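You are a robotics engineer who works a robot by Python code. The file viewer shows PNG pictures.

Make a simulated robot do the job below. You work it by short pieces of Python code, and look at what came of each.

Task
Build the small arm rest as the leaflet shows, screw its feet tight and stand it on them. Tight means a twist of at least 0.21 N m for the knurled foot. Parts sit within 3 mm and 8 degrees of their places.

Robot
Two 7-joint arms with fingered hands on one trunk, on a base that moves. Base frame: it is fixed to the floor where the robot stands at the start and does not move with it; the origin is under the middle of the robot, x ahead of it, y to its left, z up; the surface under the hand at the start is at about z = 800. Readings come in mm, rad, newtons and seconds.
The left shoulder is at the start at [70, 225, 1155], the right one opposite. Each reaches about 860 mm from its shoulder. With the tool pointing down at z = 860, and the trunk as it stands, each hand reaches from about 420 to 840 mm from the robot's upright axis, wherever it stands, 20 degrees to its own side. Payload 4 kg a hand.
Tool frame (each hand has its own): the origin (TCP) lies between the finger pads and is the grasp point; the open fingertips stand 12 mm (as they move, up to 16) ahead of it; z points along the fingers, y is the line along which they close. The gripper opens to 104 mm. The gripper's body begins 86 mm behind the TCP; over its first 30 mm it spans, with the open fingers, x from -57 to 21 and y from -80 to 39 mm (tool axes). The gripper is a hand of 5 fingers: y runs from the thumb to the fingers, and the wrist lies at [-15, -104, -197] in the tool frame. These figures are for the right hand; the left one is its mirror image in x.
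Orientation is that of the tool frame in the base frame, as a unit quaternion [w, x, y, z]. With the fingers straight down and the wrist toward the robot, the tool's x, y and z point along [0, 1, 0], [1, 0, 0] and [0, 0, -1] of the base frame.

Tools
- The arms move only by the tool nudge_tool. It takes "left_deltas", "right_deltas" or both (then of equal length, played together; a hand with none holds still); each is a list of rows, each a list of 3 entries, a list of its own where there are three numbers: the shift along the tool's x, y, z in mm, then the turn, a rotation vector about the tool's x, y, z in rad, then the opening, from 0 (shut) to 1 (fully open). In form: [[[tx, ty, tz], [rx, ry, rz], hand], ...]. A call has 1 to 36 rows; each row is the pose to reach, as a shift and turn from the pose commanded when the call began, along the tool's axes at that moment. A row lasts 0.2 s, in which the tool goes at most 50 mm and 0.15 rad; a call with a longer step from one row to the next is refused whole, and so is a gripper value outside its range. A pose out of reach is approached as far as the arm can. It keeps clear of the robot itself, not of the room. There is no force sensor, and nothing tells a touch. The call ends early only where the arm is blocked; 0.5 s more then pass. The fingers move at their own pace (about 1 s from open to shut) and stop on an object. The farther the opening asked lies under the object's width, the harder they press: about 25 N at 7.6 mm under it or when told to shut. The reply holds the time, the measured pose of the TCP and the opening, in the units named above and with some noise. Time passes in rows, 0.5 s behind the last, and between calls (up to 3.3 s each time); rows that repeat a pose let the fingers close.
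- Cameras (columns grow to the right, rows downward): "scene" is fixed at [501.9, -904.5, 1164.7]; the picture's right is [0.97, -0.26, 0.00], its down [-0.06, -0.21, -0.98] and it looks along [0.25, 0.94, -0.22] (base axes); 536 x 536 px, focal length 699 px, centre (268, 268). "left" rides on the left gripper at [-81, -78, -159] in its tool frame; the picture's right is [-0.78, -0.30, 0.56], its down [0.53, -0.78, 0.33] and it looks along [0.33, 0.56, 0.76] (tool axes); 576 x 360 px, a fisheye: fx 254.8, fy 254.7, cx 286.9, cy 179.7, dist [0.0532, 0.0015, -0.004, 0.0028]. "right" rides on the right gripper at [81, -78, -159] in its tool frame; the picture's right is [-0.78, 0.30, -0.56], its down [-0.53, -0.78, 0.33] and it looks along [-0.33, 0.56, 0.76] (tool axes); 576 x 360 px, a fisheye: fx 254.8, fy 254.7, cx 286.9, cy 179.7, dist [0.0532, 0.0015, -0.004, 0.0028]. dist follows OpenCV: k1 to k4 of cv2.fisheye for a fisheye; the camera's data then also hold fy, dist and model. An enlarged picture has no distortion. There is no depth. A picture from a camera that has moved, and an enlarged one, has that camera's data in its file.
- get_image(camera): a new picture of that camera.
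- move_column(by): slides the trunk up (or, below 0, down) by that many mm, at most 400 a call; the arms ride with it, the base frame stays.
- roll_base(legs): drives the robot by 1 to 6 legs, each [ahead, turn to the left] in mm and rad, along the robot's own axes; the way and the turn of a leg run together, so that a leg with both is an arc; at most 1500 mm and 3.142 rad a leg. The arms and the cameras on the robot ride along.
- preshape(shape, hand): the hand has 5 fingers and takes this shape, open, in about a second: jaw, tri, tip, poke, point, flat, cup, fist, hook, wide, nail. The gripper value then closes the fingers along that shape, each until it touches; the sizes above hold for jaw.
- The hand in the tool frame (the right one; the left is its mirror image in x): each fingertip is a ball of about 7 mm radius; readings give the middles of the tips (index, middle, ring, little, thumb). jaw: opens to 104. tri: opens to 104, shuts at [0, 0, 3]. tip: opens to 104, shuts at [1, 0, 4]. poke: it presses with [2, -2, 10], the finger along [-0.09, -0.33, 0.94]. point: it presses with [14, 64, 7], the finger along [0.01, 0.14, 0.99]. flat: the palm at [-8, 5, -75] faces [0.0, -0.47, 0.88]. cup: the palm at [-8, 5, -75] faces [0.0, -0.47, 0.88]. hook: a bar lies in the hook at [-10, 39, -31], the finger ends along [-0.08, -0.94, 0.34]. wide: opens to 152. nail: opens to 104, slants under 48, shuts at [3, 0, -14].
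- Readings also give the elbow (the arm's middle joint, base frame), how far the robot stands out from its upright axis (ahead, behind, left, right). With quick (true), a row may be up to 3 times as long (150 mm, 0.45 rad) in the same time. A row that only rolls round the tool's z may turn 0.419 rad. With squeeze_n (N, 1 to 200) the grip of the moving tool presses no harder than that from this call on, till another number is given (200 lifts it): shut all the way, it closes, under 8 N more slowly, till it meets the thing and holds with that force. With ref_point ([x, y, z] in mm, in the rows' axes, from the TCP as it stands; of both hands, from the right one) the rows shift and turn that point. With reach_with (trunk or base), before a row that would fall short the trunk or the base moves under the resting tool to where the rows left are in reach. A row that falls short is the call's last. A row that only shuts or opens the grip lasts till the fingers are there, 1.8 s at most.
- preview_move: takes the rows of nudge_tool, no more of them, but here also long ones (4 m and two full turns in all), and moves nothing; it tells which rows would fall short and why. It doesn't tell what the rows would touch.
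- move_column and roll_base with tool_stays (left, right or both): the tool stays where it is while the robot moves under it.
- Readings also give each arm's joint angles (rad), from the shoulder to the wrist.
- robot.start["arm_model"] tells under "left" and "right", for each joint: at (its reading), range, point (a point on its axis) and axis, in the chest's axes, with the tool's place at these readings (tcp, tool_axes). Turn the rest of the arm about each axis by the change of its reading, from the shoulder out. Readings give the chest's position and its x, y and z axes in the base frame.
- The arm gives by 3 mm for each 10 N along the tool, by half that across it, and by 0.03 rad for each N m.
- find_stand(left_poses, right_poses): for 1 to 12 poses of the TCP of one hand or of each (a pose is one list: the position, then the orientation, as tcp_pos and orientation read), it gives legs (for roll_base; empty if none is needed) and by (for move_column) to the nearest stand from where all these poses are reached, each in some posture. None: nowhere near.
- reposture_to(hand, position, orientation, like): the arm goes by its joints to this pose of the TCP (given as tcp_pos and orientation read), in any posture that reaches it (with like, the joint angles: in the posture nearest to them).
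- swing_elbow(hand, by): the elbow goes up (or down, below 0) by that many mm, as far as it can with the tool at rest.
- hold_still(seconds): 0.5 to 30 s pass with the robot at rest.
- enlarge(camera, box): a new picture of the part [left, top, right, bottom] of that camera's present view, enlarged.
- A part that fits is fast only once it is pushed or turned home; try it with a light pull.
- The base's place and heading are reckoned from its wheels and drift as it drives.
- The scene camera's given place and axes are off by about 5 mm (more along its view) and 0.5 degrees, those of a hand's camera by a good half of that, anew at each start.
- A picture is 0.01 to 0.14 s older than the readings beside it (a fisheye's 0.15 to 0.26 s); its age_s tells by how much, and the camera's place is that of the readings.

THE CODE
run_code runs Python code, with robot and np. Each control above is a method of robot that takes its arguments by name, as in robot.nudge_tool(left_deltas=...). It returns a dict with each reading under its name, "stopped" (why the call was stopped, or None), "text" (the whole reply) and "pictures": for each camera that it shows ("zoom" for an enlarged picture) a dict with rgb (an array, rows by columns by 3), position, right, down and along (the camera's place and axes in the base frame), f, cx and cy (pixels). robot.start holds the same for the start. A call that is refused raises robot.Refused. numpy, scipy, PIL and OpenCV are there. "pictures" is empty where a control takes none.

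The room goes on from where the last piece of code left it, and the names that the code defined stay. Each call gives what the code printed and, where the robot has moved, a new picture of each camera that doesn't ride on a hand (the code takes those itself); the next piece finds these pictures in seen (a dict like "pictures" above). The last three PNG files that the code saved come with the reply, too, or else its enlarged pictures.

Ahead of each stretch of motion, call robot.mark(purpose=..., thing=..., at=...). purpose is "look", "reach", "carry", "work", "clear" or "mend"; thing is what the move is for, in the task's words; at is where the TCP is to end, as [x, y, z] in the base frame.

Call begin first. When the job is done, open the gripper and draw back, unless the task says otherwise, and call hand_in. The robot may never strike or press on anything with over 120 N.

Request:
begin()

```text
The code runs in /workdir/runs/start0.
time_s: 0.0
left_tcp_pos: [537.9, 245.7, 1117.1]
left_orientation: [-0.001, 0.708, 0.707, 0.0]
left_grip_width: 103.7
left_shape: jaw
left_fingertips: [[-6.4, 58.0, 2.5], [11.1, 59.2, 4.2], [27.3, 58.9, -0.6], [42.8, 56.5, -19.5], [-0.2, -59.1, 2.2]]
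left_joint angles: [1.206, 0.688, -0.499, 1.929, 0.932, -2.011, 0.679]
left_elbow: [318.9, 424.9, 1077.5]
right_tcp_pos: [560.3, -154.2, 1071.5]
right_orientation: [-0.001, 0.707, 0.707, 0.0]
right_grip_width: 103.2
right_shape: jaw
right_fingertips: [[6.0, 58.0, 2.8], [-11.2, 58.9, 3.5], [-28.4, 59.2, -0.4], [-43.1, 56.6, -19.4], [-0.6, -58.9, 1.7]]
right_joint angles: [1.136, 0.44, -0.597, 1.897, 0.689, -2.011, 0.752]
right_elbow: [352.3, -353.5, 1044.1]
trunk travel left (down, up): [-650.0, 290.0]
robot x, y, heading: [-1.1, 0.1, -0.0]
stands out: [636.0, 270.0, 507.0, 431.0]
chest position: [-0.2, 0.2, 1155.1]
chest axes: [[1.0, 0.0, -0.0002], [0.0, 1.0, 0.0], [0.0002, 0.0, 1.0]]
at 0 s; pictures: scene
```

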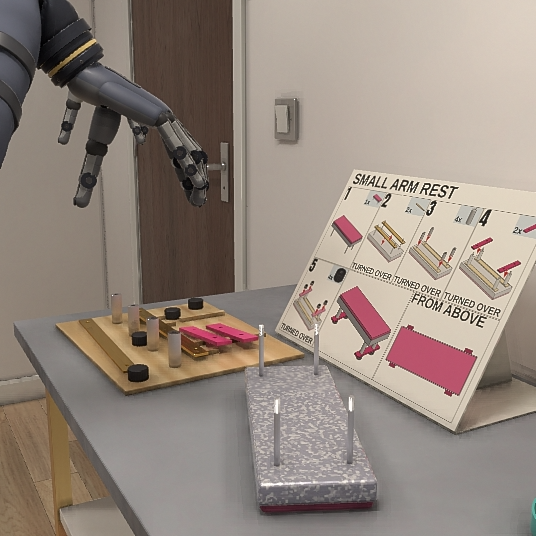

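```python
from PIL import Image
import json
def save(p,name):
    Image.fromarray(p['rgb']).save(name)
print({k:(v if k!='pictures' else None) for k,v in robot.start.items() if k!='text'})
r=robot.enlarge(camera='scene',box=[270,160,536,440]); save(r['pictures']['zoom'],'a.png')
print(r['text'])
r=robot.enlarge(camera='scene',box=[50,270,310,410]); save(r['pictures']['zoom'],'b.png')
r=robot.enlarge(camera='scene',box=[200,310,420,530]); save(r['pictures']['zoom'],'c.png')
```

```text
{'stopped': None, 'time_s': 0.0, 'left_tcp_pos': [537.9, 245.7, 1117.1], 'left_orientation': [-0.001, 0.708, 0.707, 0.0], 'left_grip_width': 103.7, 'left_shape': 'jaw', 'left_fingertips': [[-6.4, 58.0, 2.5], [11.1, 59.2, 4.2], [27.3, 58.9, -0.6], [42.8, 56.5, -19.5], [-0.2, -59.1, 2.2]], 'left_joint angles': [1.206, 0.688, -0.499, 1.929, 0.932, -2.011, 0.679], 'left_elbow': [318.9, 424.9, 1077.5], 'right_tcp_pos': [560.3, -154.2, 1071.5], 'right_orientation': [-0.001, 0.707, 0.707, 0.0], 'right_grip_width': 103.2, 'right_shape': 'jaw', 'right_fingertips': [[6.0, 58.0, 2.8], [-11.2, 58.9, 3.5], [-28.4, 59.2, -0.4], [-43.1, 56.6, -19.4], [-0.6, -58.9, 1.7]], 'right_joint angles': [1.136, 0.44, -0.597, 1.897, 0.689, -2.011, 0.752], 'right_elbow': [352.3, -353.5, 1044.1], 'trunk travel left (down, up)': [-650.0, 290.0], 'robot x, y, heading': [-1.1, 0.1, -0.0], 'stands out': [636.0, 270.0, 507.0, 431.0], 'chest position': [-0.2, 0.2, 1155.1], 'chest axes': [[1.0, 0.0, -0.0002], [0.0, 1.0, 0.0], [0.0002, 0.0, 1.0]], 'pictures': None, 'arm_model': {'left': {'at': [1.20567, 0.68783, -0.49847, 1.92807, 0.93166, -2.0101, 0.67876], 'range': [[-1.15192, 2.96706], [-0.40143, 2.56563], [-2.56563, 2.56563], [0.03491, 2.51327], [-2.86234, 2.86234], [-2.00713, 2.00713], [-3.00197, 3.00197]], 'point': [[69.8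, 154.9, 0.1], [69.8, 224.9, 0.1], [141.2, 287.8, -27.2], [319.9, 427.1, -76.7], [368.0, 380.0, -1.1], [432.7, 260.3, 159.9], [465.8, 260.3, 115.9]], 'axis': [[0.0, -1.0, 0.0], [0.3569, 0.0, 0.9341], [-0.7217, -0.6349, 0.2757], [0.3503, -0.6785, -0.6457], [-0.3069, 0.5682, -0.7635], [-0.5013, -0.7785, -0.3777], [-0.6017, -0.0001, 0.7987]], 'slides': [False, False, False, False, False, False, False], 'tcp': [537.1, 245.3, -37.4], 'tool_axes': [[-0.0002, 1.0, 0.0], [1.0, 0.0002, -0.0002], [-0.0002, 0.0, -1.0]]}, 'right': {'at': [1.13691, 0.44017, -0.59708, 1.897, 0.68941, -2.0101, 0.75206], 'range': [[-1.15192, 2.96706], [-0.40143, 2.56563], [-2.56563, 2.56563], [0.03491, 2.51327], [-2.86234, 2.86234], [-2.00713, 2.00713], [-3.00197, 3.00197]], 'point': [[69.8, -155.1, 0.1], [69.8, -225.1, 0.1], [151.0, -267.2, -37.6], [352.0, -355.5, -112.4], [398.1, -299.0, -42.3], [455.5, -168.7, 113.2], [488.6, -168.7, 69.3]], 'axis': [[0.0, -1.0, 0.0], [-0.4202, 0.0, -0.9074], [0.8209, -0.4261, -0.3801], [-0.0836, -0.7482, 0.6582], [0.272, 0.6183, 0.7374], [0.5453, -0.7304, 0.4113], [0.602, -0.0003, -0.7985]], 'slides': [False, False, False, False, False, False, False], 'tcp': [559.9, -153.7, -84.1], 'tool_axes': [[0.0003, 1.0, -0.0001], [1.0, -0.0003, 0.0002], [0.0002, -0.0001, -1.0]]}}}
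1.91 times; it has an f, cx and cy of its own
at 0 s; pictures: a.png, b.png, c.png
```

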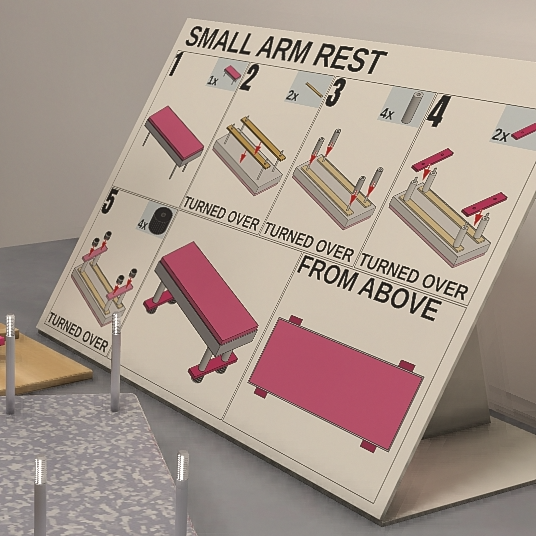

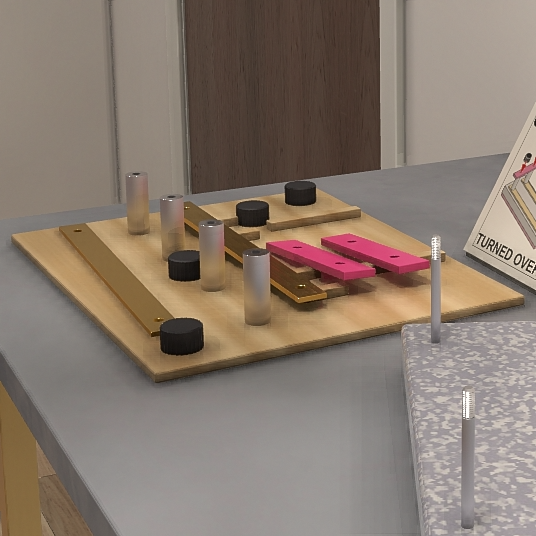

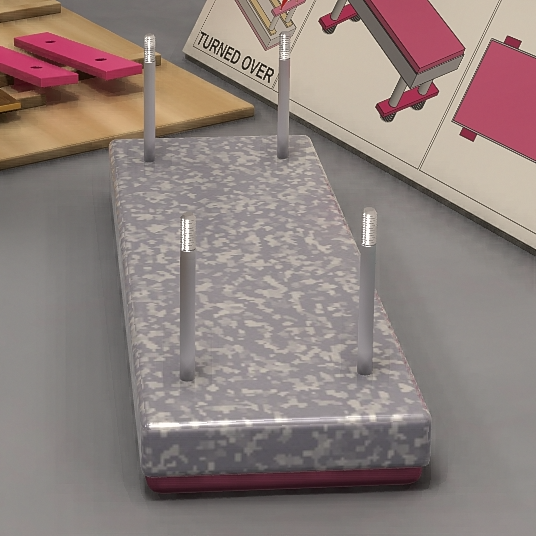

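```python
r=robot.enlarge(camera='scene',box=[320,180,420,280]); save(r['pictures']['zoom'],'a.png')
r=robot.enlarge(camera='scene',box=[400,195,536,331]); save(r['pictures']['zoom'],'b.png')
r=robot.enlarge(camera='scene',box=[280,250,410,380]); save(r['pictures']['zoom'],'c.png')
```

```text
at 0 s; pictures: a.png, b.png, c.png
```

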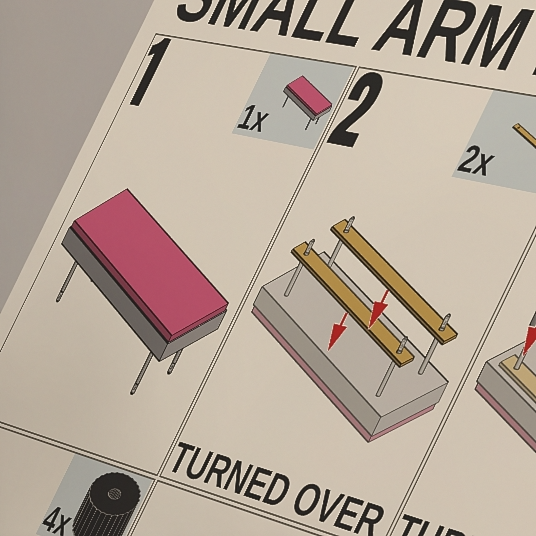

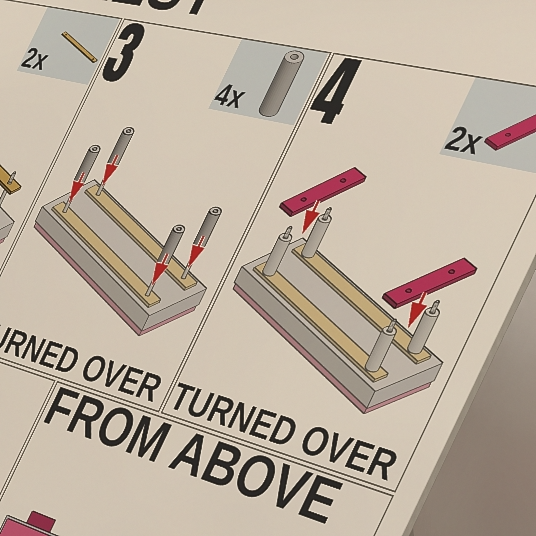

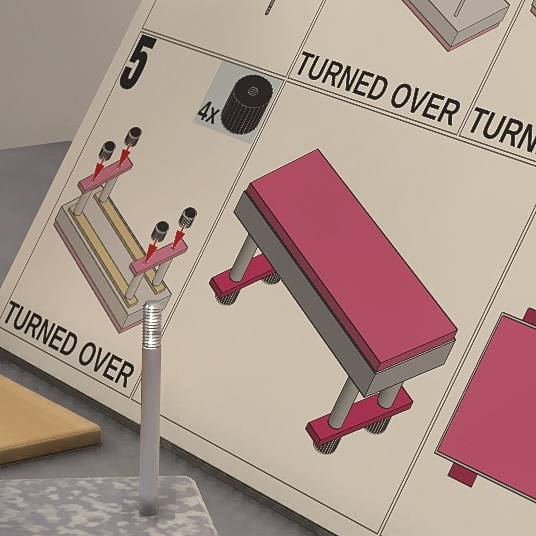

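```python
L0=robot.get_image(camera='left'); R0=robot.get_image(camera='right')
print(L0['text']); 
pl=L0['pictures']['left']; pr=R0['pictures']['right']
print({k:v for k,v in pl.items() if k!='rgb'})
print({k:v for k,v in pr.items() if k!='rgb'})
Image.fromarray(pl['rgb']).resize((1152,720),Image.LANCZOS).save('a.png')
Image.fromarray(pr['rgb']).resize((1152,720),Image.LANCZOS).save('b.png')
S0=robot.get_image(camera='scene')['pictures']['scene']
print({k:v for k,v in S0.items() if k!='rgb'})
```

```text
taken
{'position': array([ 459.8,  165. , 1274.9]), 'right': array([-0.2969, -0.7766, -0.5556]), 'down': array([-0.7773,  0.5345, -0.3317]), 'along': array([ 0.5547,  0.3335, -0.7624]), 'f': 254.8, 'cx': 286.9, 'cy': 179.7, 'fy': 254.7, 'dist': array([ 0.0532,  0.0015, -0.004 ,  0.0028]), 'model': 'fisheye', 'age_s': 0.199}
{'position': array([ 482.3,  -72.5, 1227.9]), 'right': array([ 0.2959, -0.7758,  0.5573]), 'down': array([-0.7768, -0.535 , -0.3323]), 'along': array([ 0.5559, -0.3345, -0.7609]), 'f': 254.8, 'cx': 286.9, 'cy': 179.7, 'fy': 254.7, 'dist': array([ 0.0532,  0.0015, -0.004 ,  0.0028]), 'model': 'fisheye', 'age_s': 0.17}
{'position': array([ 501.9, -904.5, 1164.7]), 'right': array([ 0.9659, -0.259 ,  0.    ]), 'down': array([-0.0562, -0.2095, -0.9762]), 'along': array([ 0.2528,  0.9429, -0.2169]), 'f': 699.3, 'cx': 268.0, 'cy': 268.0, 'age_s': 0.123}
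at 0 s; pictures: a.png, b.png
```

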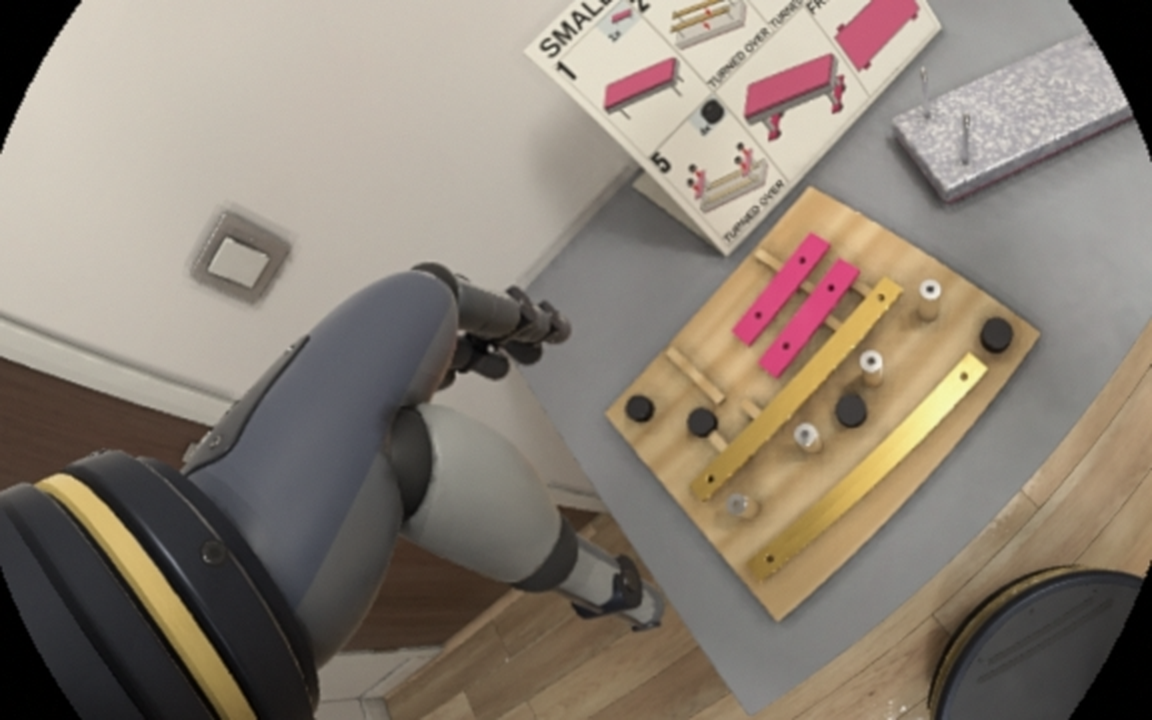

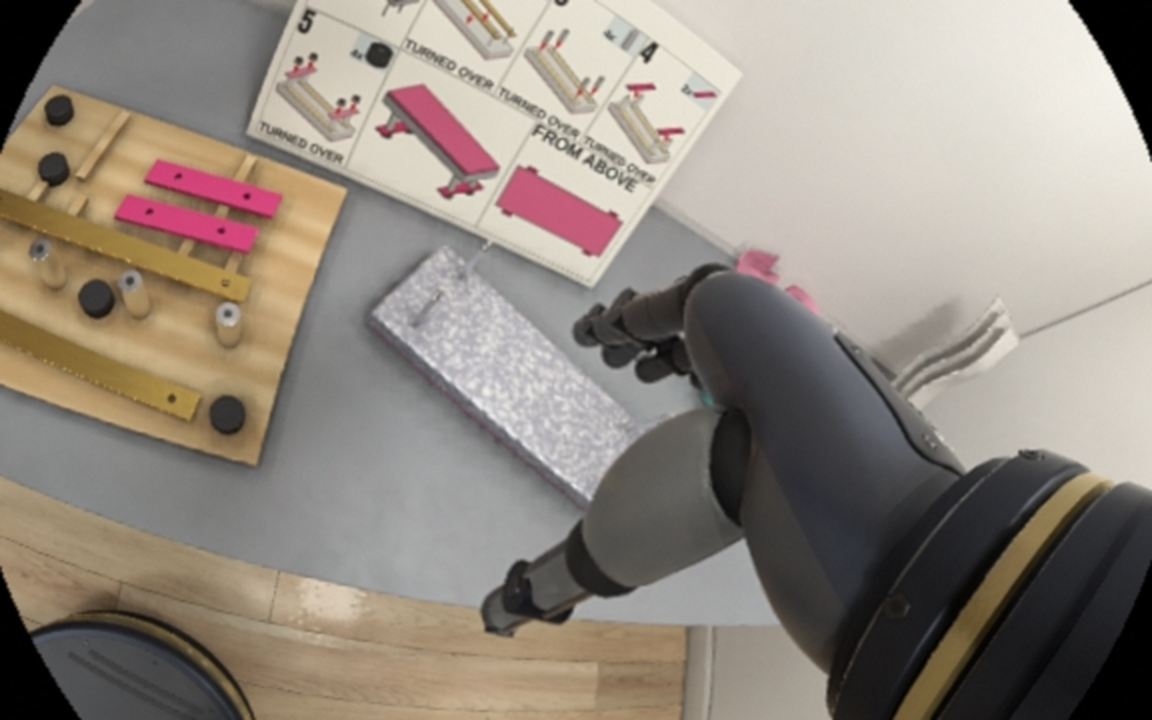

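```python
import cv2, pickle
from scipy.spatial.transform import Rotation as Rot
np.set_printoptions(precision=2,suppress=True,linewidth=160)
def axes(p):
    M=np.array([p['right'],p['down'],p['along']],float)
    U,_,Vt=np.linalg.svd(M); return U@Vt
def ray(p,u,v):
    x=(u-p['cx'])/p['f']; y=(v-p['cy'])/p.get('fy',p['f'])
    if p.get('model')=='fisheye':
        k=p['dist']; td=np.hypot(x,y); t=td
        for _ in range(20):
            t=td/(1+k[0]*t**2+k[1]*t**4+k[2]*t**6+k[3]*t**8)
        d=np.array([x/td*np.sin(t),y/td*np.sin(t),np.cos(t)])
    else: d=np.array([x,y,1.])
    d=axes(p).T@d
    return np.array(p['position'],float),d/np.linalg.norm(d)
def proj(p,X):
    c=axes(p)@(np.array(X,float)-np.array(p['position']))
    if p.get('model')=='fisheye':
        k=p['dist']; r=np.hypot(c[0],c[1]); t=np.arctan2(r,c[2]); td=t*(1+k[0]*t**2+k[1]*t**4+k[2]*t**6+k[3]*t**8)
        return np.array([p['cx']+p['f']*td*c[0]/r,p['cy']+p['fy']*td*c[1]/r])
    return np.array([p['cx']+p['f']*c[0]/c[2],p['cy']+p.get('fy',p['f'])*c[1]/c[2]])
def onz(p,u,v,z):
    o,d=ray(p,u,v); return o+d*(z-o[2])/d[2]
def tri(*obs):
    A=np.zeros((3,3));b=np.zeros(3);rs=[ray(*o) for o in obs]
    for o,d in rs:
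        M=np.eye(3)-np.outer(d,d);A+=M;b+=M@o
    X=np.linalg.solve(A,b)
    return X,np.array([np.linalg.norm(np.cross(X-o,d)) for o,d in rs])
def zoom(cam,box,name=None,scale=2):
    r=robot.enlarge(camera=cam,box=[int(round(b)) for b in box]); p=r['pictures']['zoom']
    if name:
        im=Image.fromarray(p['rgb']); 
        if scale!=1: im=im.resize((int(im.width*scale),int(im.height*scale)),Image.LANCZOS)
        im.save(name)
    return p
zl=zoom('left',[295,85,525,315],'a.png')
zr=zoom('right',[0,35,200,235],'b.png')
zr2=zoom('right',[170,105,330,265],'c.png')
for z in (zl,zr,zr2): print({k:v for k,v in z.items() if k!='rgb'},z['rgb'].shape)
```

```text
{'position': array([ 459.8,  165. , 1274.9]), 'right': array([-0.3 , -0.78, -0.56]), 'down': array([-0.78,  0.53, -0.33]), 'along': array([ 0.55,  0.33, -0.76]), 'f': 418.0, 'cx': -13.6, 'cy': 230.3, 'age_s': 0.199} (576, 576, 3)
{'position': array([ 482.3,  -72.5, 1227.9]), 'right': array([ 0.3 , -0.78,  0.56]), 'down': array([-0.78, -0.54, -0.33]), 'along': array([ 0.56, -0.33, -0.76]), 'f': 230.6, 'cx': 494.4, 'cy': 494.4, 'age_s': 0.17} (576, 576, 3)
{'position': array([ 482.3,  -72.5, 1227.9]), 'right': array([ 0.3 , -0.78,  0.56]), 'down': array([-0.78, -0.54, -0.33]), 'along': array([ 0.56, -0.33, -0.76]), 'f': 836.2, 'cx': 425.3, 'cy': 267.6, 'age_s': 0.17} (576, 576, 3)
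at 0 s; pictures: a.png, b.png, c.png
```

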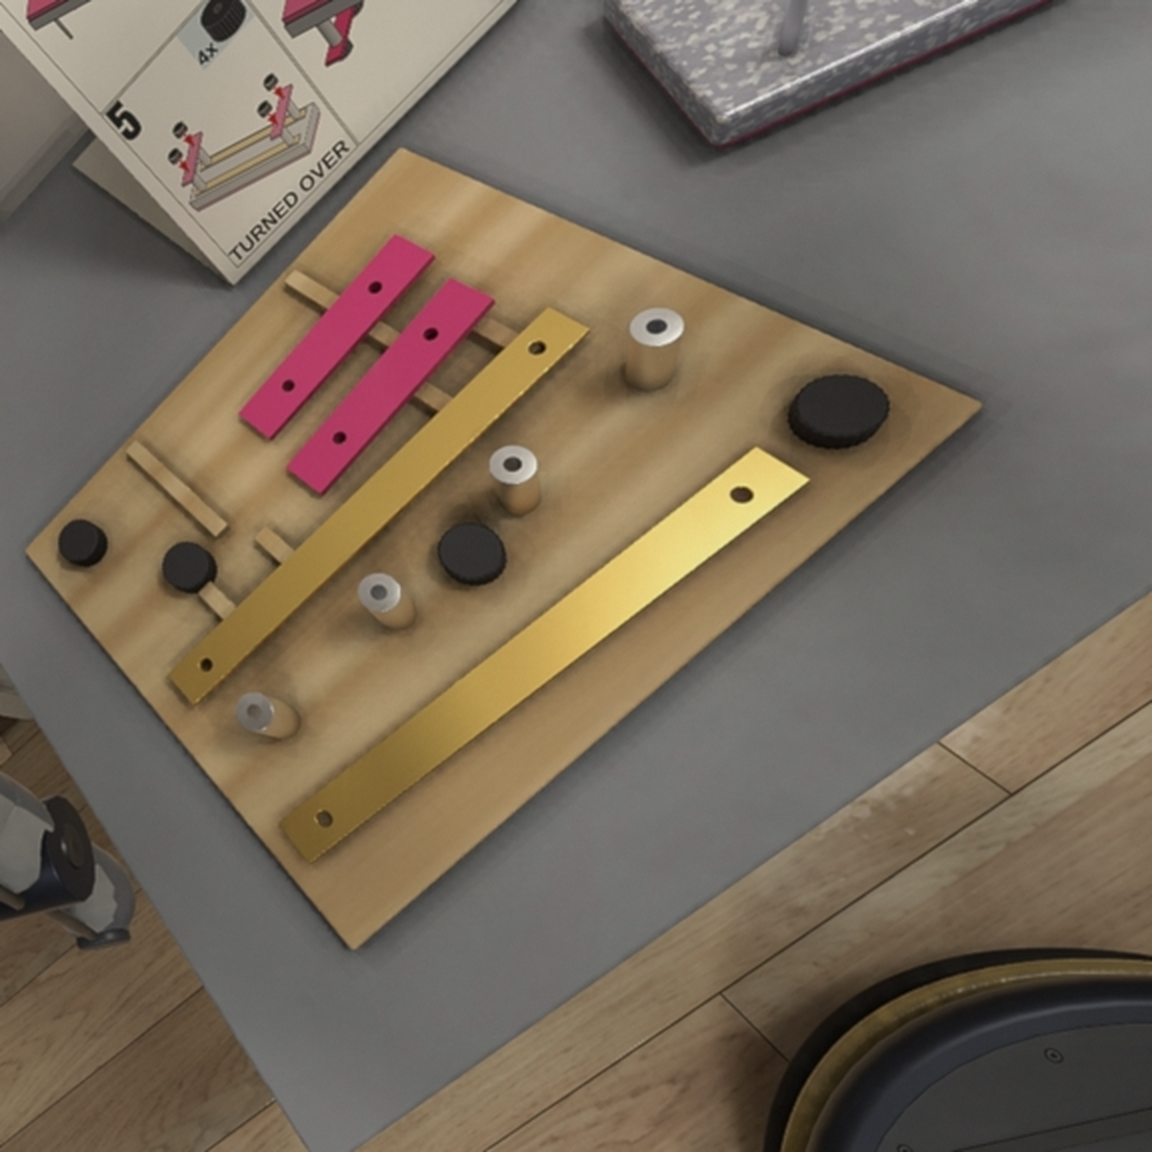

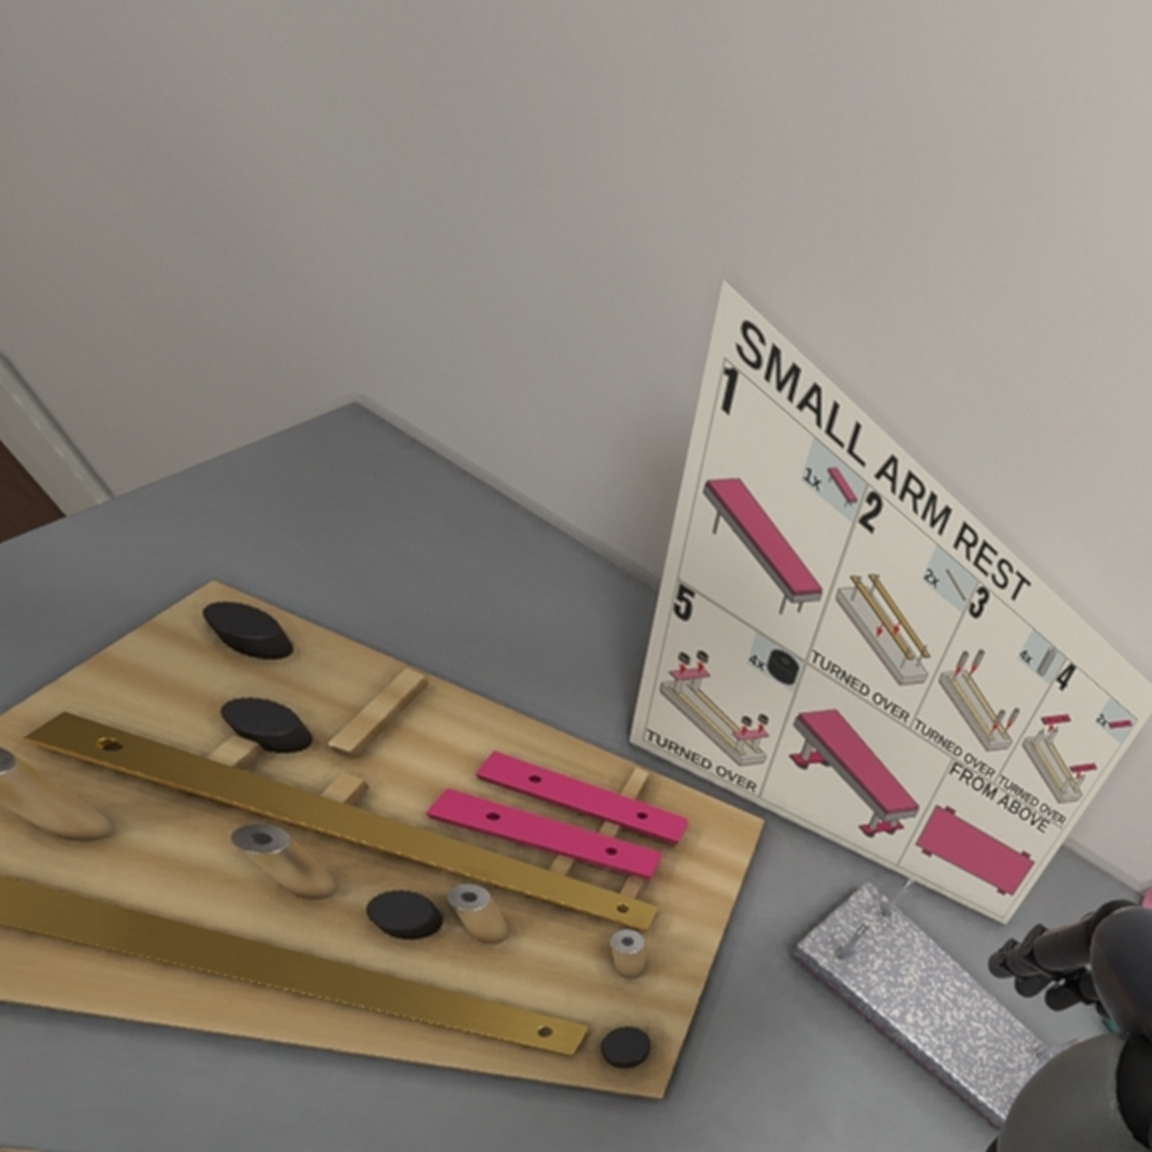

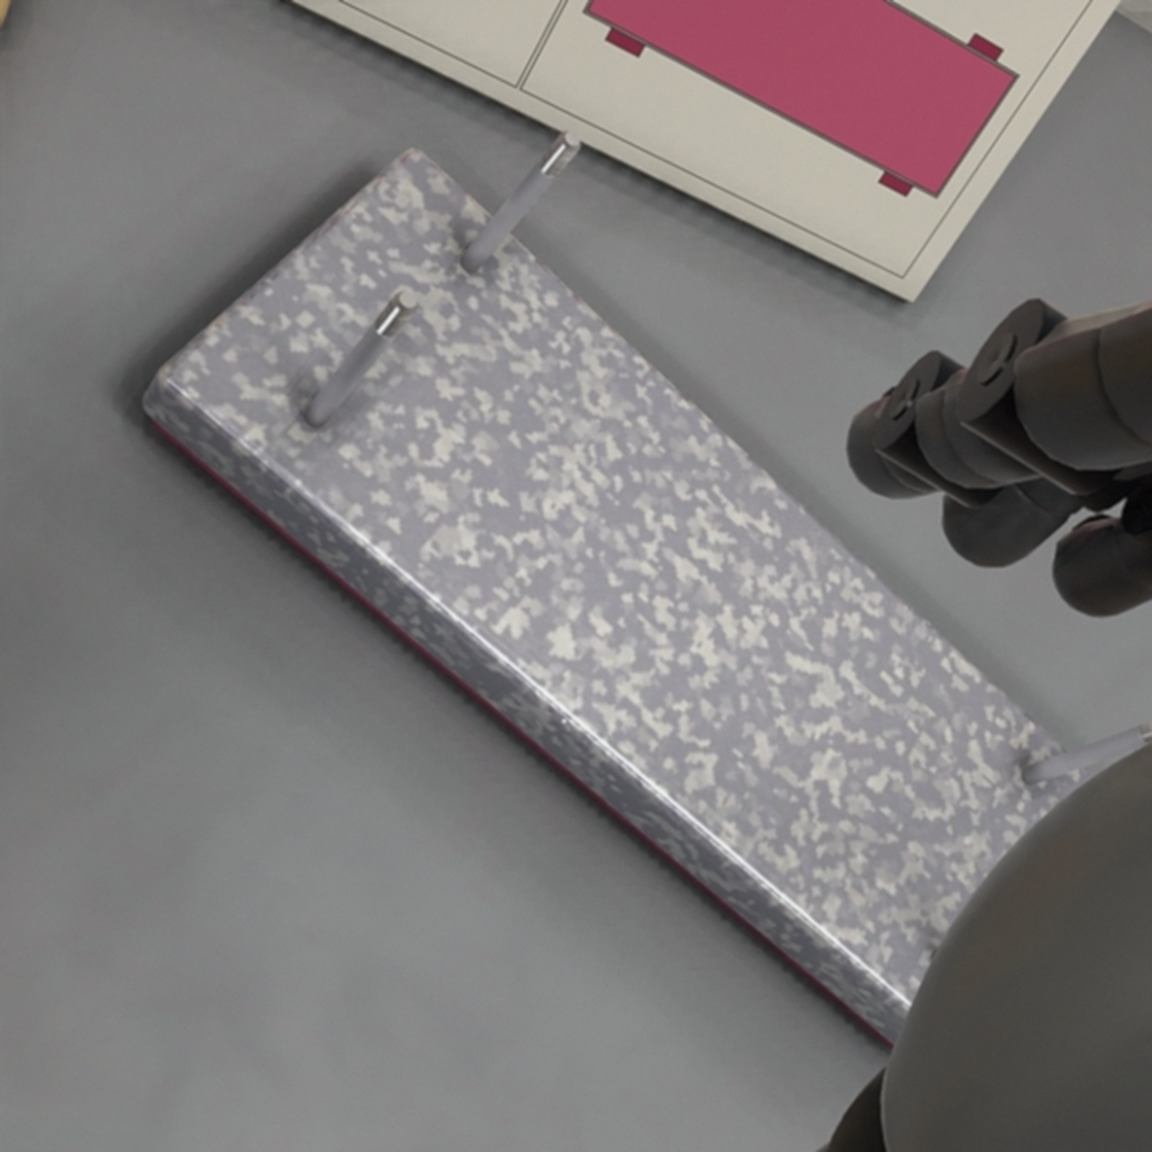

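```python
zs1=zoom('scene',[70,280,190,400],'a.png')
zs2=zoom('scene',[140,275,260,395],'b.png')
zs3=zoom('scene',[225,315,385,520],'c.png')
for z in (zs1,zs2,zs3): print({k:v for k,v in z.items() if k!='rgb'},z['rgb'].shape)
```

```text
{'position': array([ 501.9, -904.5, 1164.7]), 'right': array([ 0.97, -0.26,  0.  ]), 'down': array([-0.06, -0.21, -0.98]), 'along': array([ 0.25,  0.94, -0.22]), 'f': 3123.8, 'cx': 884.4, 'cy': -53.6, 'age_s': 0.123} (536, 536, 3)
{'position': array([ 501.9, -904.5, 1164.7]), 'right': array([ 0.97, -0.26,  0.  ]), 'down': array([-0.06, -0.21, -0.98]), 'along': array([ 0.25,  0.94, -0.22]), 'f': 3123.8, 'cx': 571.7, 'cy': -31.3, 'age_s': 0.123} (536, 536, 3)
{'position': array([ 501.9, -904.5, 1164.7]), 'right': array([ 0.97, -0.26,  0.  ]), 'down': array([-0.06, -0.21, -0.98]), 'along': array([ 0.25,  0.94, -0.22]), 'f': 1828.5, 'cx': 171.3, 'cy': -122.9, 'age_s': 0.123} (536, 536, 3)
at 0 s; pictures: a.png, b.png, c.png
```

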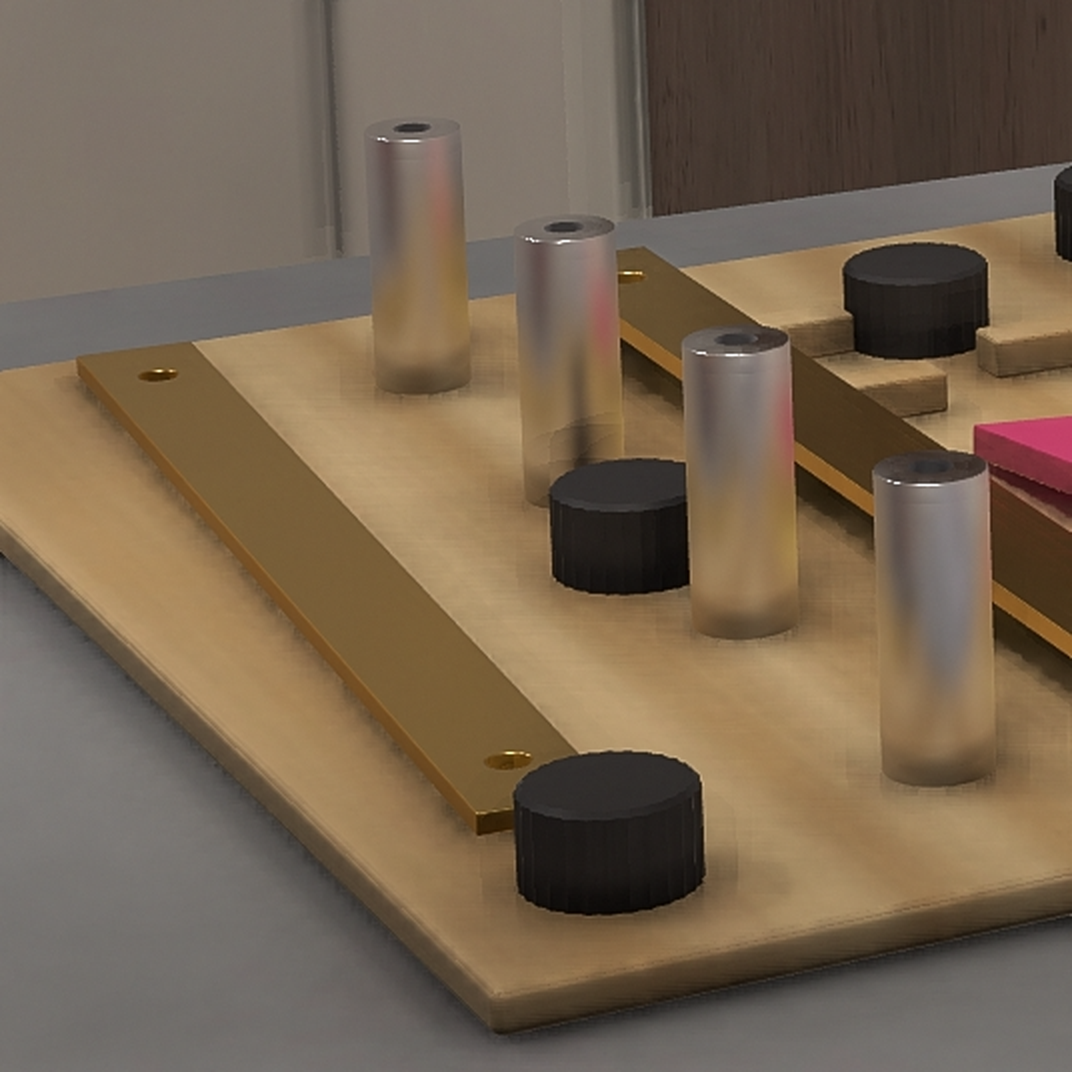

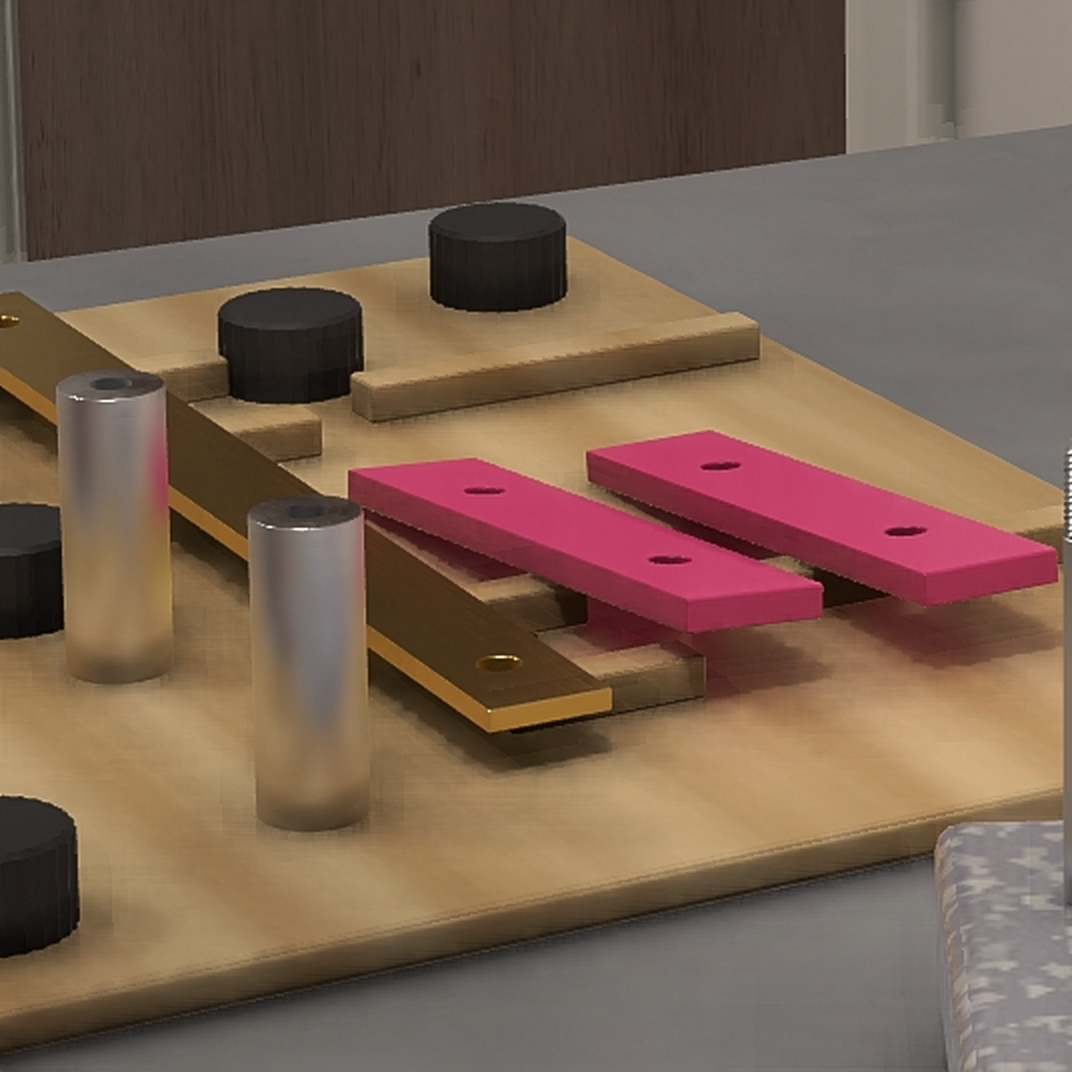

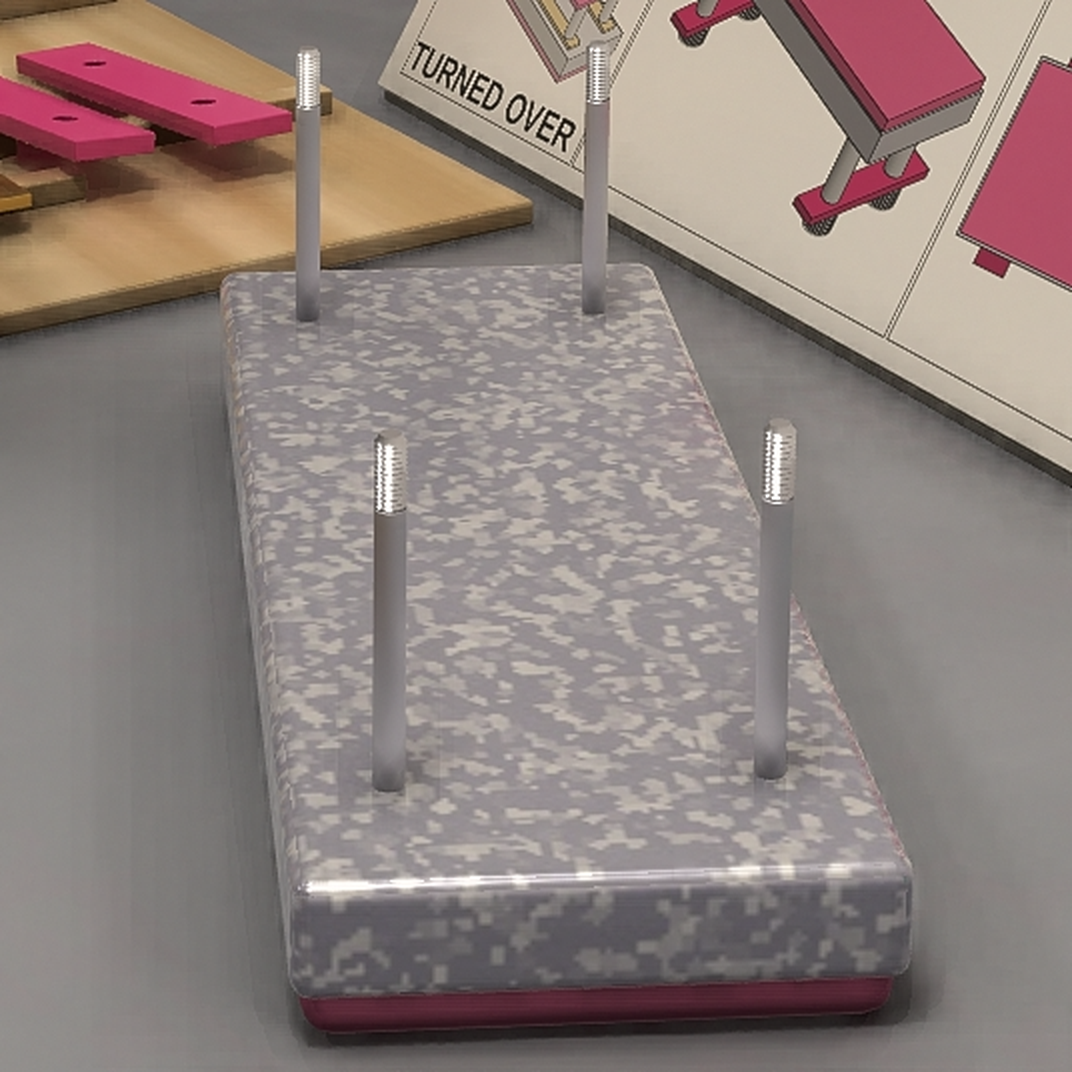

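```python
def O(p,U,V,s=2): return (p,U/s,V/s)
pts={
'rail1_holeL':[O(zl,323.5,819),O(zs1,158,374)],
'rail1_holeR':[O(zl,741.5,494.5),O(zr,544.5,1031),O(zs1,508,760)],
'rail2_holeL':[O(zl,206,664.5),O(zr,109,744),O(zs1,628,275)],
'rail2_holeR':[O(zl,537,347.5),O(zr,622.5,908.5),O(zs2,499,662)],
'p1_L':[O(zl,339.5,437.5),O(zr,493,817),O(zs2,484,490)],
'p1_R':[O(zl,430.5,334),O(zr,611.5,851),O(zs2,670,559)],
'p2_L':[O(zl,288,386),O(zr,535,778.5),O(zs2,720,465)],
'p2_R':[O(zl,375,287.5),O(zr,642,815.5),O(zs2,907,530)],
's1':[O(zl,656.5,326.5),O(zr,627,941.5),O(zs1,931,466)],
's2':[O(zl,513,464.5),O(zr,469,897),O(zs1,736,340)],
's3':[O(zl,379,592.5),O(zr,261,839),O(zs1,564,227)],
's4':[O(zl,255,712),O(zs1,412,128)],
'f1':[O(zl,843,408),O(zr,626,1045),O(zs1,608,785)],
'f2':[O(zl,470,552),O(zr,400,910),O(zs1,632,483)],
'f3':[O(zl,186,565),O(zr,258,717),O(zs2,290,307)],
'f4':[O(zl,79,541),O(zr,240,622),O(zs2,497,221)],
'studA_top':[O(zr2,407,300),O(zs3,309,49)],
'studB_top':[O(zr2,571,140),O(zs3,599,44)],
'studA_bot':[O(zr2,317,416),O(zs3,307.5,317),O(zl,788,47)],
'studB_bot':[O(zr2,472,261),O(zs3,593.5,310)],
'studD_bot':[O(zr2,1034,771),O(zs3,770.5,773)],
'tray_c1':[O(zl,982,404),O(zr,664,1095),O(zs1,497,1000)],
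'tray_c2':[O(zl,402,149),O(zr,764,821),O(zs3,532,203)],
'tray_c3':[O(zl,26,550),O(zr,214,582)],
}
P={}
for k,o in pts.items():
    X,e=tri(*o);P[k]=X;print(k,X,e)
print(onz(zs3,388.5/2,786/2,P['studD_bot'][2]))
```

```text
rail1_holeL [499.79 259.25 822.42] [1.47 1.47]
rail1_holeR [547.51  38.72 820.47] [0.75 3.92 3.3 ]
rail2_holeL [585.33 274.89 829.5 ] [0.52 5.27 4.88]
rail2_holeR [647.12  58.09 827.47] [1.05 5.1  4.27]
p1_L [659.92 155.48 825.45] [0.9  5.56 4.72]
p1_R [681.54  90.44 831.49] [0.94 5.13 4.46]
p2_L [704.07 162.29 824.27] [0.86 5.38 4.77]
p2_R [723.75  96.36 830.89] [1.16 5.5  4.78]
s1 [612.93  29.43 865.23] [0.9  4.75 4.17]
s2 [590.37 104.77 865.56] [0.4  4.63 4.3 ]
s3 [567.81 179.87 866.18] [0.54 4.87 4.46]
s4 [547.67 255.19 867.49] [2.18 2.18]
f1 [559.12  -5.55 831.  ] [0.55 3.66 3.9 ]
f2 [574.44 137.4  831.69] [0.41 5.02 4.63]
f3 [638.11 259.84 831.83] [0.61 6.37 5.78]
f4 [686.28 312.01 831.18] [0.4  6.95 6.6 ]
studA_top [707.75 -92.9  904.  ] [4.14 4.14]
studB_top [ 776.74 -105.79  903.19] [4.15 4.15]
studA_bot [706.85 -95.62 838.91] [4.76 3.13 2.32]
studB_bot [ 776.54 -106.29  836.27] [3.5 3.5]
studD_bot [ 735.08 -332.55  836.57] [1.52 1.52]
tray_c1 [541.16 -43.34 814.41] [0.62 2.23 2.28]
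tray_c2 [805.01  34.54 812.89] [1.75 5.72 4.76]
tray_c3 [704.82 352.11 815.97] [3.76 3.76]
[ 667.91 -317.63  836.57]
at 0 s; pictures: none, as the robot has not moved
```

```python
zt=806
for n,(p,U,V) in {'tab_front_left':(pl,752,716),'tab_front_mid':(pl,950,560),'tab_front_r':(pl,1140,330),'tab_far_left':(pl,520,300),
  'tabF_r1':(pr,0,478),'tabF_r2':(pr,300,572),'tabF_r3':(pr,680,622),'tabF_r4':(pr,820,625),'back1':(pr,660,205),'back2':(pr,735,255),
  'leafL':(pr,248,135),'leafR':(pr,590,287),'pink':(pr,760,270),'teal':(pr,707,398),'base_front':(pl,980,600)}.items():
    print(n,onz(p,U/2,V/2,zt if n!='base_front' else 250))
print('teal scene',onz(S0,533,520,830))
print('tab corner scene',onz(S0,14,321,zt),onz(S0,140,535,zt))
print('leaf top', tri((S0,353,170),(pr,300/2,0),(pl,525/2,50/2)), tri((S0,353,170),(pl,525/2,50/2)))
zT=836.5
for U,V in [(222,272),(650,264),(292,885),(908,865)]: print(onz(zs3,U/2,V/2,zT))
AM=robot.start['arm_model']
def fk(h,q,chest=np.array([0,0,1155.])):
    m=AM[h]; R=np.eye(3); t=np.zeros(3); pts=[];axs=[]
    for i in range(7):
        p=R@np.array(m['point'][i])+t; a=R@np.array(m['axis'][i]); a/=np.linalg.norm(a)
        pts.append(p+chest);axs.append(a)
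        Ri=Rot.from_rotvec(a*(q[i]-m['at'][i])).as_matrix()
        R=Ri@R; t=Ri@(t-p)+p
    return R@np.array(m['tcp'])+t+chest, R@np.array(m['tool_axes']).T, np.array(pts),np.array(axs)
print(fk('right',AM['right']['at'])[:3])
```

```text
tab_front_left [375.09 332.79 806.  ]
tab_front_mid [426.27 125.67 806.  ]
tab_front_r [ 489.51 -129.48  806.  ]
tab_far_left [937.96 414.32 806.  ]
tabF_r1 [419.7  123.61 806.  ]
tabF_r2 [ 482.1  -109.71  806.  ]
tabF_r3 [ 577.15 -490.59  806.  ]
tabF_r4 [ 644.72 -786.76  806.  ]
back1 [1124.79 -300.79  806.  ]
back2 [1164.9  -469.07  806.  ]
leafL [790.36 156.09 806.  ]
leafR [ 892.59 -244.07  806.  ]
pink [1187.   -535.21  806.  ]
teal [ 862.48 -458.12  806.  ]
base_front [296.56  63.75 250.  ]
teal scene [ 854.2  -451.76  830.  ]
tab corner scene [375.78 354.64 806.  ] [ 535.1  -350.71  806.  ]
leaf top (array([ 884.45,  162.14, 1038.3 ]), array([ 56.47, 103.29,  55.95])) (array([ 940.37,  187.74, 1070.64]), array([1.18, 1.18]))
[698.76 -52.61 836.5 ]
[805.17 -75.22 836.5 ]
[ 642.4  -346.68  836.5 ]
[ 748.06 -368.04  836.5 ]
(array([ 559.9, -153.7, 1070.9]), array([[ 0.,  1.,  0.],
       [ 1., -0., -0.],
       [-0.,  0., -1.]]), array([[  69.8, -155.1, 1155.1],
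       [  69.8, -225.1, 1155.1],
       [ 151. , -267.2, 1117.4],
       [ 352. , -355.5, 1042.6],
       [ 398.1, -299. , 1112.7],
       [ 455.5, -168.7, 1268.2],
       [ 488.6, -168.7, 1224.3]]))
at 0 s; pictures: none, as the robot has not moved
```

```python
from scipy.optimize import least_squares
RD=np.array([[0,1,0],[1,0,0],[0,0,-1.]]).T
def Rz(a): return Rot.from_euler('z',a,degrees=True).as_matrix()
def Rdown(yaw): return Rz(yaw)@RD
def ik(h,p,R,q0,chest=np.array([0,0,1155.]),it=60):
    rg=np.array(AM[h]['range']); q=np.array(q0,float)
    for k in range(it):
        t,Rt,pts,axs=fk(h,q,chest)
        e=np.r_[(p-t)/200,Rot.from_matrix(R@Rt.T).as_rotvec()]
        if np.linalg.norm(e)<2e-3: return q,True
        J=np.vstack([np.cross(axs,t-pts).T/200,axs.T])
        free=np.ones(7,bool)
        for _ in range(3):
            Jf=J*free; dq=Jf.T@np.linalg.solve(Jf@Jf.T+1e-3*np.eye(6),e)
            bad=((q+dq<rg[:,0])&(q<=rg[:,0]+1e-6))|((q+dq>rg[:,1])&(q>=rg[:,1]-1e-6))
            if not (bad&free).any(): break
            free&=~bad
        n=np.abs(dq).max(); dq*=min(1,0.3/n)
        q=np.clip(q+dq,rg[:,0],rg[:,1])
    return q,False
def yawrange(h,p,chestz=1155.):
    ch=np.array([0,0,chestz]); q,ok=ik(h,np.array(p,float),Rdown(0),AM[h]['at'],ch,200)
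    if not ok: return None
    out=[]
    for s in (-1,1):
        qq=q.copy();a=0
        while abs(a)<270:
            q2,ok=ik(h,np.array(p,float),Rdown(a+s*10),qq,ch)
            if not ok:break
            qq=q2;a+=s*10
        out.append(a)
    return out
studs={'A':(707,-95),'B':(776.5,-106),'C':(668,-318),'D':(735,-332)}
for base in [(0,0),(100,-150),(150,-150),(180,-200),(150,-100)]:
    print(base)
    for h in ('left','right'):
        print('  ',h,{k:yawrange(h,[v[0]-base[0],v[1]-base[1],905]) for k,v in studs.items()})
```

```text
(0, 0)
   left {'A': [-60, 20], 'B': None, 'C': None, 'D': None}
   right {'A': [-70, 80], 'B': [-30, 40], 'C': [-120, 80], 'D': [-80, 40]}
(100, -150)
   left {'A': [-140, 120], 'B': [-90, 80], 'C': [-110, 30], 'D': [-80, 0]}
   right {'A': [-70, 120], 'B': [-50, 80], 'C': [-140, 210], 'D': [-130, 120]}
(150, -150)
   left {'A': [-210, 130], 'B': [-120, 100], 'C': [-140, 40], 'D': [-100, 20]}
   right {'A': [-100, 150], 'B': [-70, 110], 'C': [-100, 220], 'D': [-140, 200]}
(180, -200)
   left {'A': [-220, 120], 'B': [-160, 140], 'C': [-170, 70], 'D': [-130, 50]}
   right {'A': [-70, 150], 'B': [-60, 120], 'C': [-90, 240], 'D': [-130, 210]}
(150, -100)
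   left {'A': [-180, 130], 'B': [-120, 80], 'C': [-120, 10], 'D': None}
   right {'A': [-130, 170], 'B': [-60, 120], 'C': [-130, 220], 'D': [-150, 190]}
at 0 s; pictures: none, as the robot has not moved
```

```python
items={'rail1':(523,149),'rail2':(616,166),'p1':(670,123),'p2':(714,129),'s1':(613,29),'s2':(590,105),'s3':(568,180),'s4':(548,255),'f1':(559,-5),'f2':(574,137),'f3':(638,260),'f4':(686,312)}
for base,hd in [((170,-170),0),((150,-160),0),((160,-160),10)]:
    print(base,hd)
    f=lambda v,z:np.r_[(Rz(-hd)@np.array([v[0]-base[0],v[1]-base[1],0]))[:2],z]
    for h in ('left','right'):
        print('  ',h,{k:yawrange(h,f(v,905)) for k,v in studs.items()})
        print('     825',{k:yawrange(h,f(v,825)) for k,v in items.items()})
        print('     930',{k:yawrange(h,f(v,930)) for k,v in items.items()})
```

```text
(170, -170) 0
   left {'A': [-220, 130], 'B': [-140, 120], 'C': [-150, 50], 'D': [-120, 30]}
     825 {'rail1': [-240, 10], 'rail2': [-210, 120], 'p1': [-210, 120], 'p2': [-200, 210], 's1': [-240, 90], 's2': [-230, 100], 's3': [-210, 110], 's4': [-200, 260], 'f1': [-260, 80], 'f2': [-230, 100], 'f3': [-190, 140], 'f4': [-160, 170]}
     930 {'rail1': None, 'rail2': [-210, 110], 'p1': [-210, 130], 'p2': [-200, 140], 's1': [-240, 110], 's2': [-230, 100], 's3': [-220, 110], 's4': [-200, 120], 'f1': None, 'f2': [-230, 100], 'f3': [-190, 150], 'f4': [-160, 170]}
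   right {'A': [-90, 160], 'B': [-70, 120], 'C': [-120, 230], 'D': [-140, 210]}
     825 {'rail1': None, 'rail2': None, 'p1': None, 'p2': None, 's1': [-20, 150], 's2': None, 's3': None, 's4': None, 'f1': [-40, 190], 'f2': None, 'f3': None, 'f4': None}
     930 {'rail1': None, 'rail2': None, 'p1': None, 'p2': None, 's1': [-20, 150], 's2': None, 's3': None, 's4': None, 'f1': [-40, 190], 'f2': None, 'f3': None, 'f4': None}
(150, -160) 0
   left {'A': [-210, 130], 'B': [-120, 100], 'C': [-140, 40], 'D': [-100, 20]}
     825 {'rail1': [-240, 110], 'rail2': [-210, 120], 'p1': [-210, 120], 'p2': [-190, 200], 's1': [-230, 90], 's2': [-230, 100], 's3': [-220, 110], 's4': [-200, 130], 'f1': [-250, 70], 'f2': [-230, 100], 'f3': [-190, 140], 'f4': [-120, 180]}
     930 {'rail1': None, 'rail2': [-210, 120], 'p1': [-210, 130], 'p2': [-190, 150], 's1': [-240, 90], 's2': [-230, 110], 's3': [-220, 110], 's4': [-200, 120], 'f1': [-250, 80], 'f2': [-230, 100], 'f3': [-190, 150], 'f4': [-150, 180]}
   right {'A': [-90, 150], 'B': [-70, 110], 'C': [-100, 220], 'D': [-140, 200]}
     825 {'rail1': None, 'rail2': None, 'p1': None, 'p2': None, 's1': [-30, 140], 's2': None, 's3': None, 's4': None, 'f1': [-50, 180], 'f2': None, 'f3': None, 'f4': None}
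     930 {'rail1': None, 'rail2': None, 'p1': None, 'p2': None, 's1': [-30, 150], 's2': None, 's3': None, 's4': None, 'f1': [-50, 190], 'f2': None, 'f3': None, 'f4': None}
(160, -160) 10
   left {'A': [-170, 120], 'B': [-110, 70], 'C': [-120, 0], 'D': None}
     825 {'rail1': [-240, 90], 'rail2': [-220, 100], 'p1': [-210, 100], 'p2': [-150, 110], 's1': [-240, 70], 's2': [-230, 100], 's3': [-220, 100], 's4': [-210, 120], 'f1': [-260, 70], 'f2': [-230, 90], 'f3': [-190, 210], 'f4': [-100, 150]}
     930 {'rail1': [-240, 90], 'rail2': [-220, 130], 'p1': [-210, 130], 'p2': [-190, 150], 's1': [-240, 120], 's2': [-230, 90], 's3': [-220, 100], 's4': [-210, 120], 'f1': [-260, 70], 'f2': [-230, 110], 'f3': [-190, 150], 'f4': [-120, 160]}
   right {'A': [-130, 210], 'B': [-110, 130], 'C': [-100, 230], 'D': [-140, 210]}
     825 {'rail1': [0, 140], 'rail2': [0, 110], 'p1': [-20, 110], 'p2': [-10, 90], 's1': [-40, 180], 's2': [-30, 140], 's3': None, 's4': None, 'f1': [-30, 250], 'f2': [-10, 130], 'f3': None, 'f4': None}
     930 {'rail1': [0, 140], 'rail2': [0, 110], 'p1': [-20, 110], 'p2': [-10, 90], 's1': [-90, 190], 's2': [-30, 150], 's3': None, 's4': None, 'f1': [-90, 250], 'f2': [-10, 140], 'f3': None, 'f4': None}
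at 0 s; pictures: none, as the robot has not moved
```

```python
print('wall right',onz(pr,686/2,640/2,0),onz(pr,686/2,715/2,0))
VIEWS=[]
def grab(cam,X,half,name=None,scale=2,ref=None,tag=''):
    """enlarge round the world point X, half = half box in px of the plain picture"""
    if ref is None: ref=robot.get_image(camera=cam)['pictures'][cam]
    u,v=proj(ref,X); H,W=ref['rgb'].shape[:2]
    l=min(max(u-half,0),W-2*half); t=min(max(v-half,0),H-2*half)
    r=robot.enlarge(camera=cam,box=[int(l),int(t),int(l)+2*half,int(t)+2*half]); p=r['pictures']['zoom']
    p['cam']=cam;p['stamp']=STAMP;p['stand']=STAND;p['tag']=tag;VIEWS.append(p)
    if name:
        im=Image.fromarray(p['rgb']); im.resize((int(im.width*scale),int(im.height*scale)),Image.LANCZOS).save(name)
    return p
STAMP=0;STAND=0
for cam,ref in (('left',pl),('right',pr),('scene',S0)):
    for k,X in list(P.items()):
        u,v=proj(ref,X)
        if 5<u<ref['rgb'].shape[1]-5 and 5<v<ref['rgb'].shape[0]-5 and (k.startswith(('rail','p1','p2','s','f'))):
            grab(cam,X,48 if cam!='scene' else 45,ref=ref,tag=k)
print(len(VIEWS))
def montage(ps,name,cols=3,size=384):
    rows=(len(ps)+cols-1)//cols; M=Image.new('RGB',(cols*size,rows*size))
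    for i,p in enumerate(ps):
        a=p['rgb'] if isinstance(p,dict) else p
        M.paste(Image.fromarray(a).resize((size,size),Image.LANCZOS),((i%cols)*size,(i//cols)*size))
    M.save(name)
sel=lambda cam,tag,stamp=None:[p for p in VIEWS if p['cam']==cam and p['tag']==tag and (stamp is None or p['stamp']==stamp)][-1]
montage([sel('left',k) for k in ('p1_L','p1_R','rail2_holeL','f2')],'a.png',2,576)
montage([sel('scene',k) for k in ('studA_top','p1_R','rail2_holeL','f2')],'b.png',2,536)
```

```text
wall right [  709.2  -1335.52     0.  ] [  472.17 -1420.7      0.  ]
60
at 0 s; pictures: a.png, b.png
```

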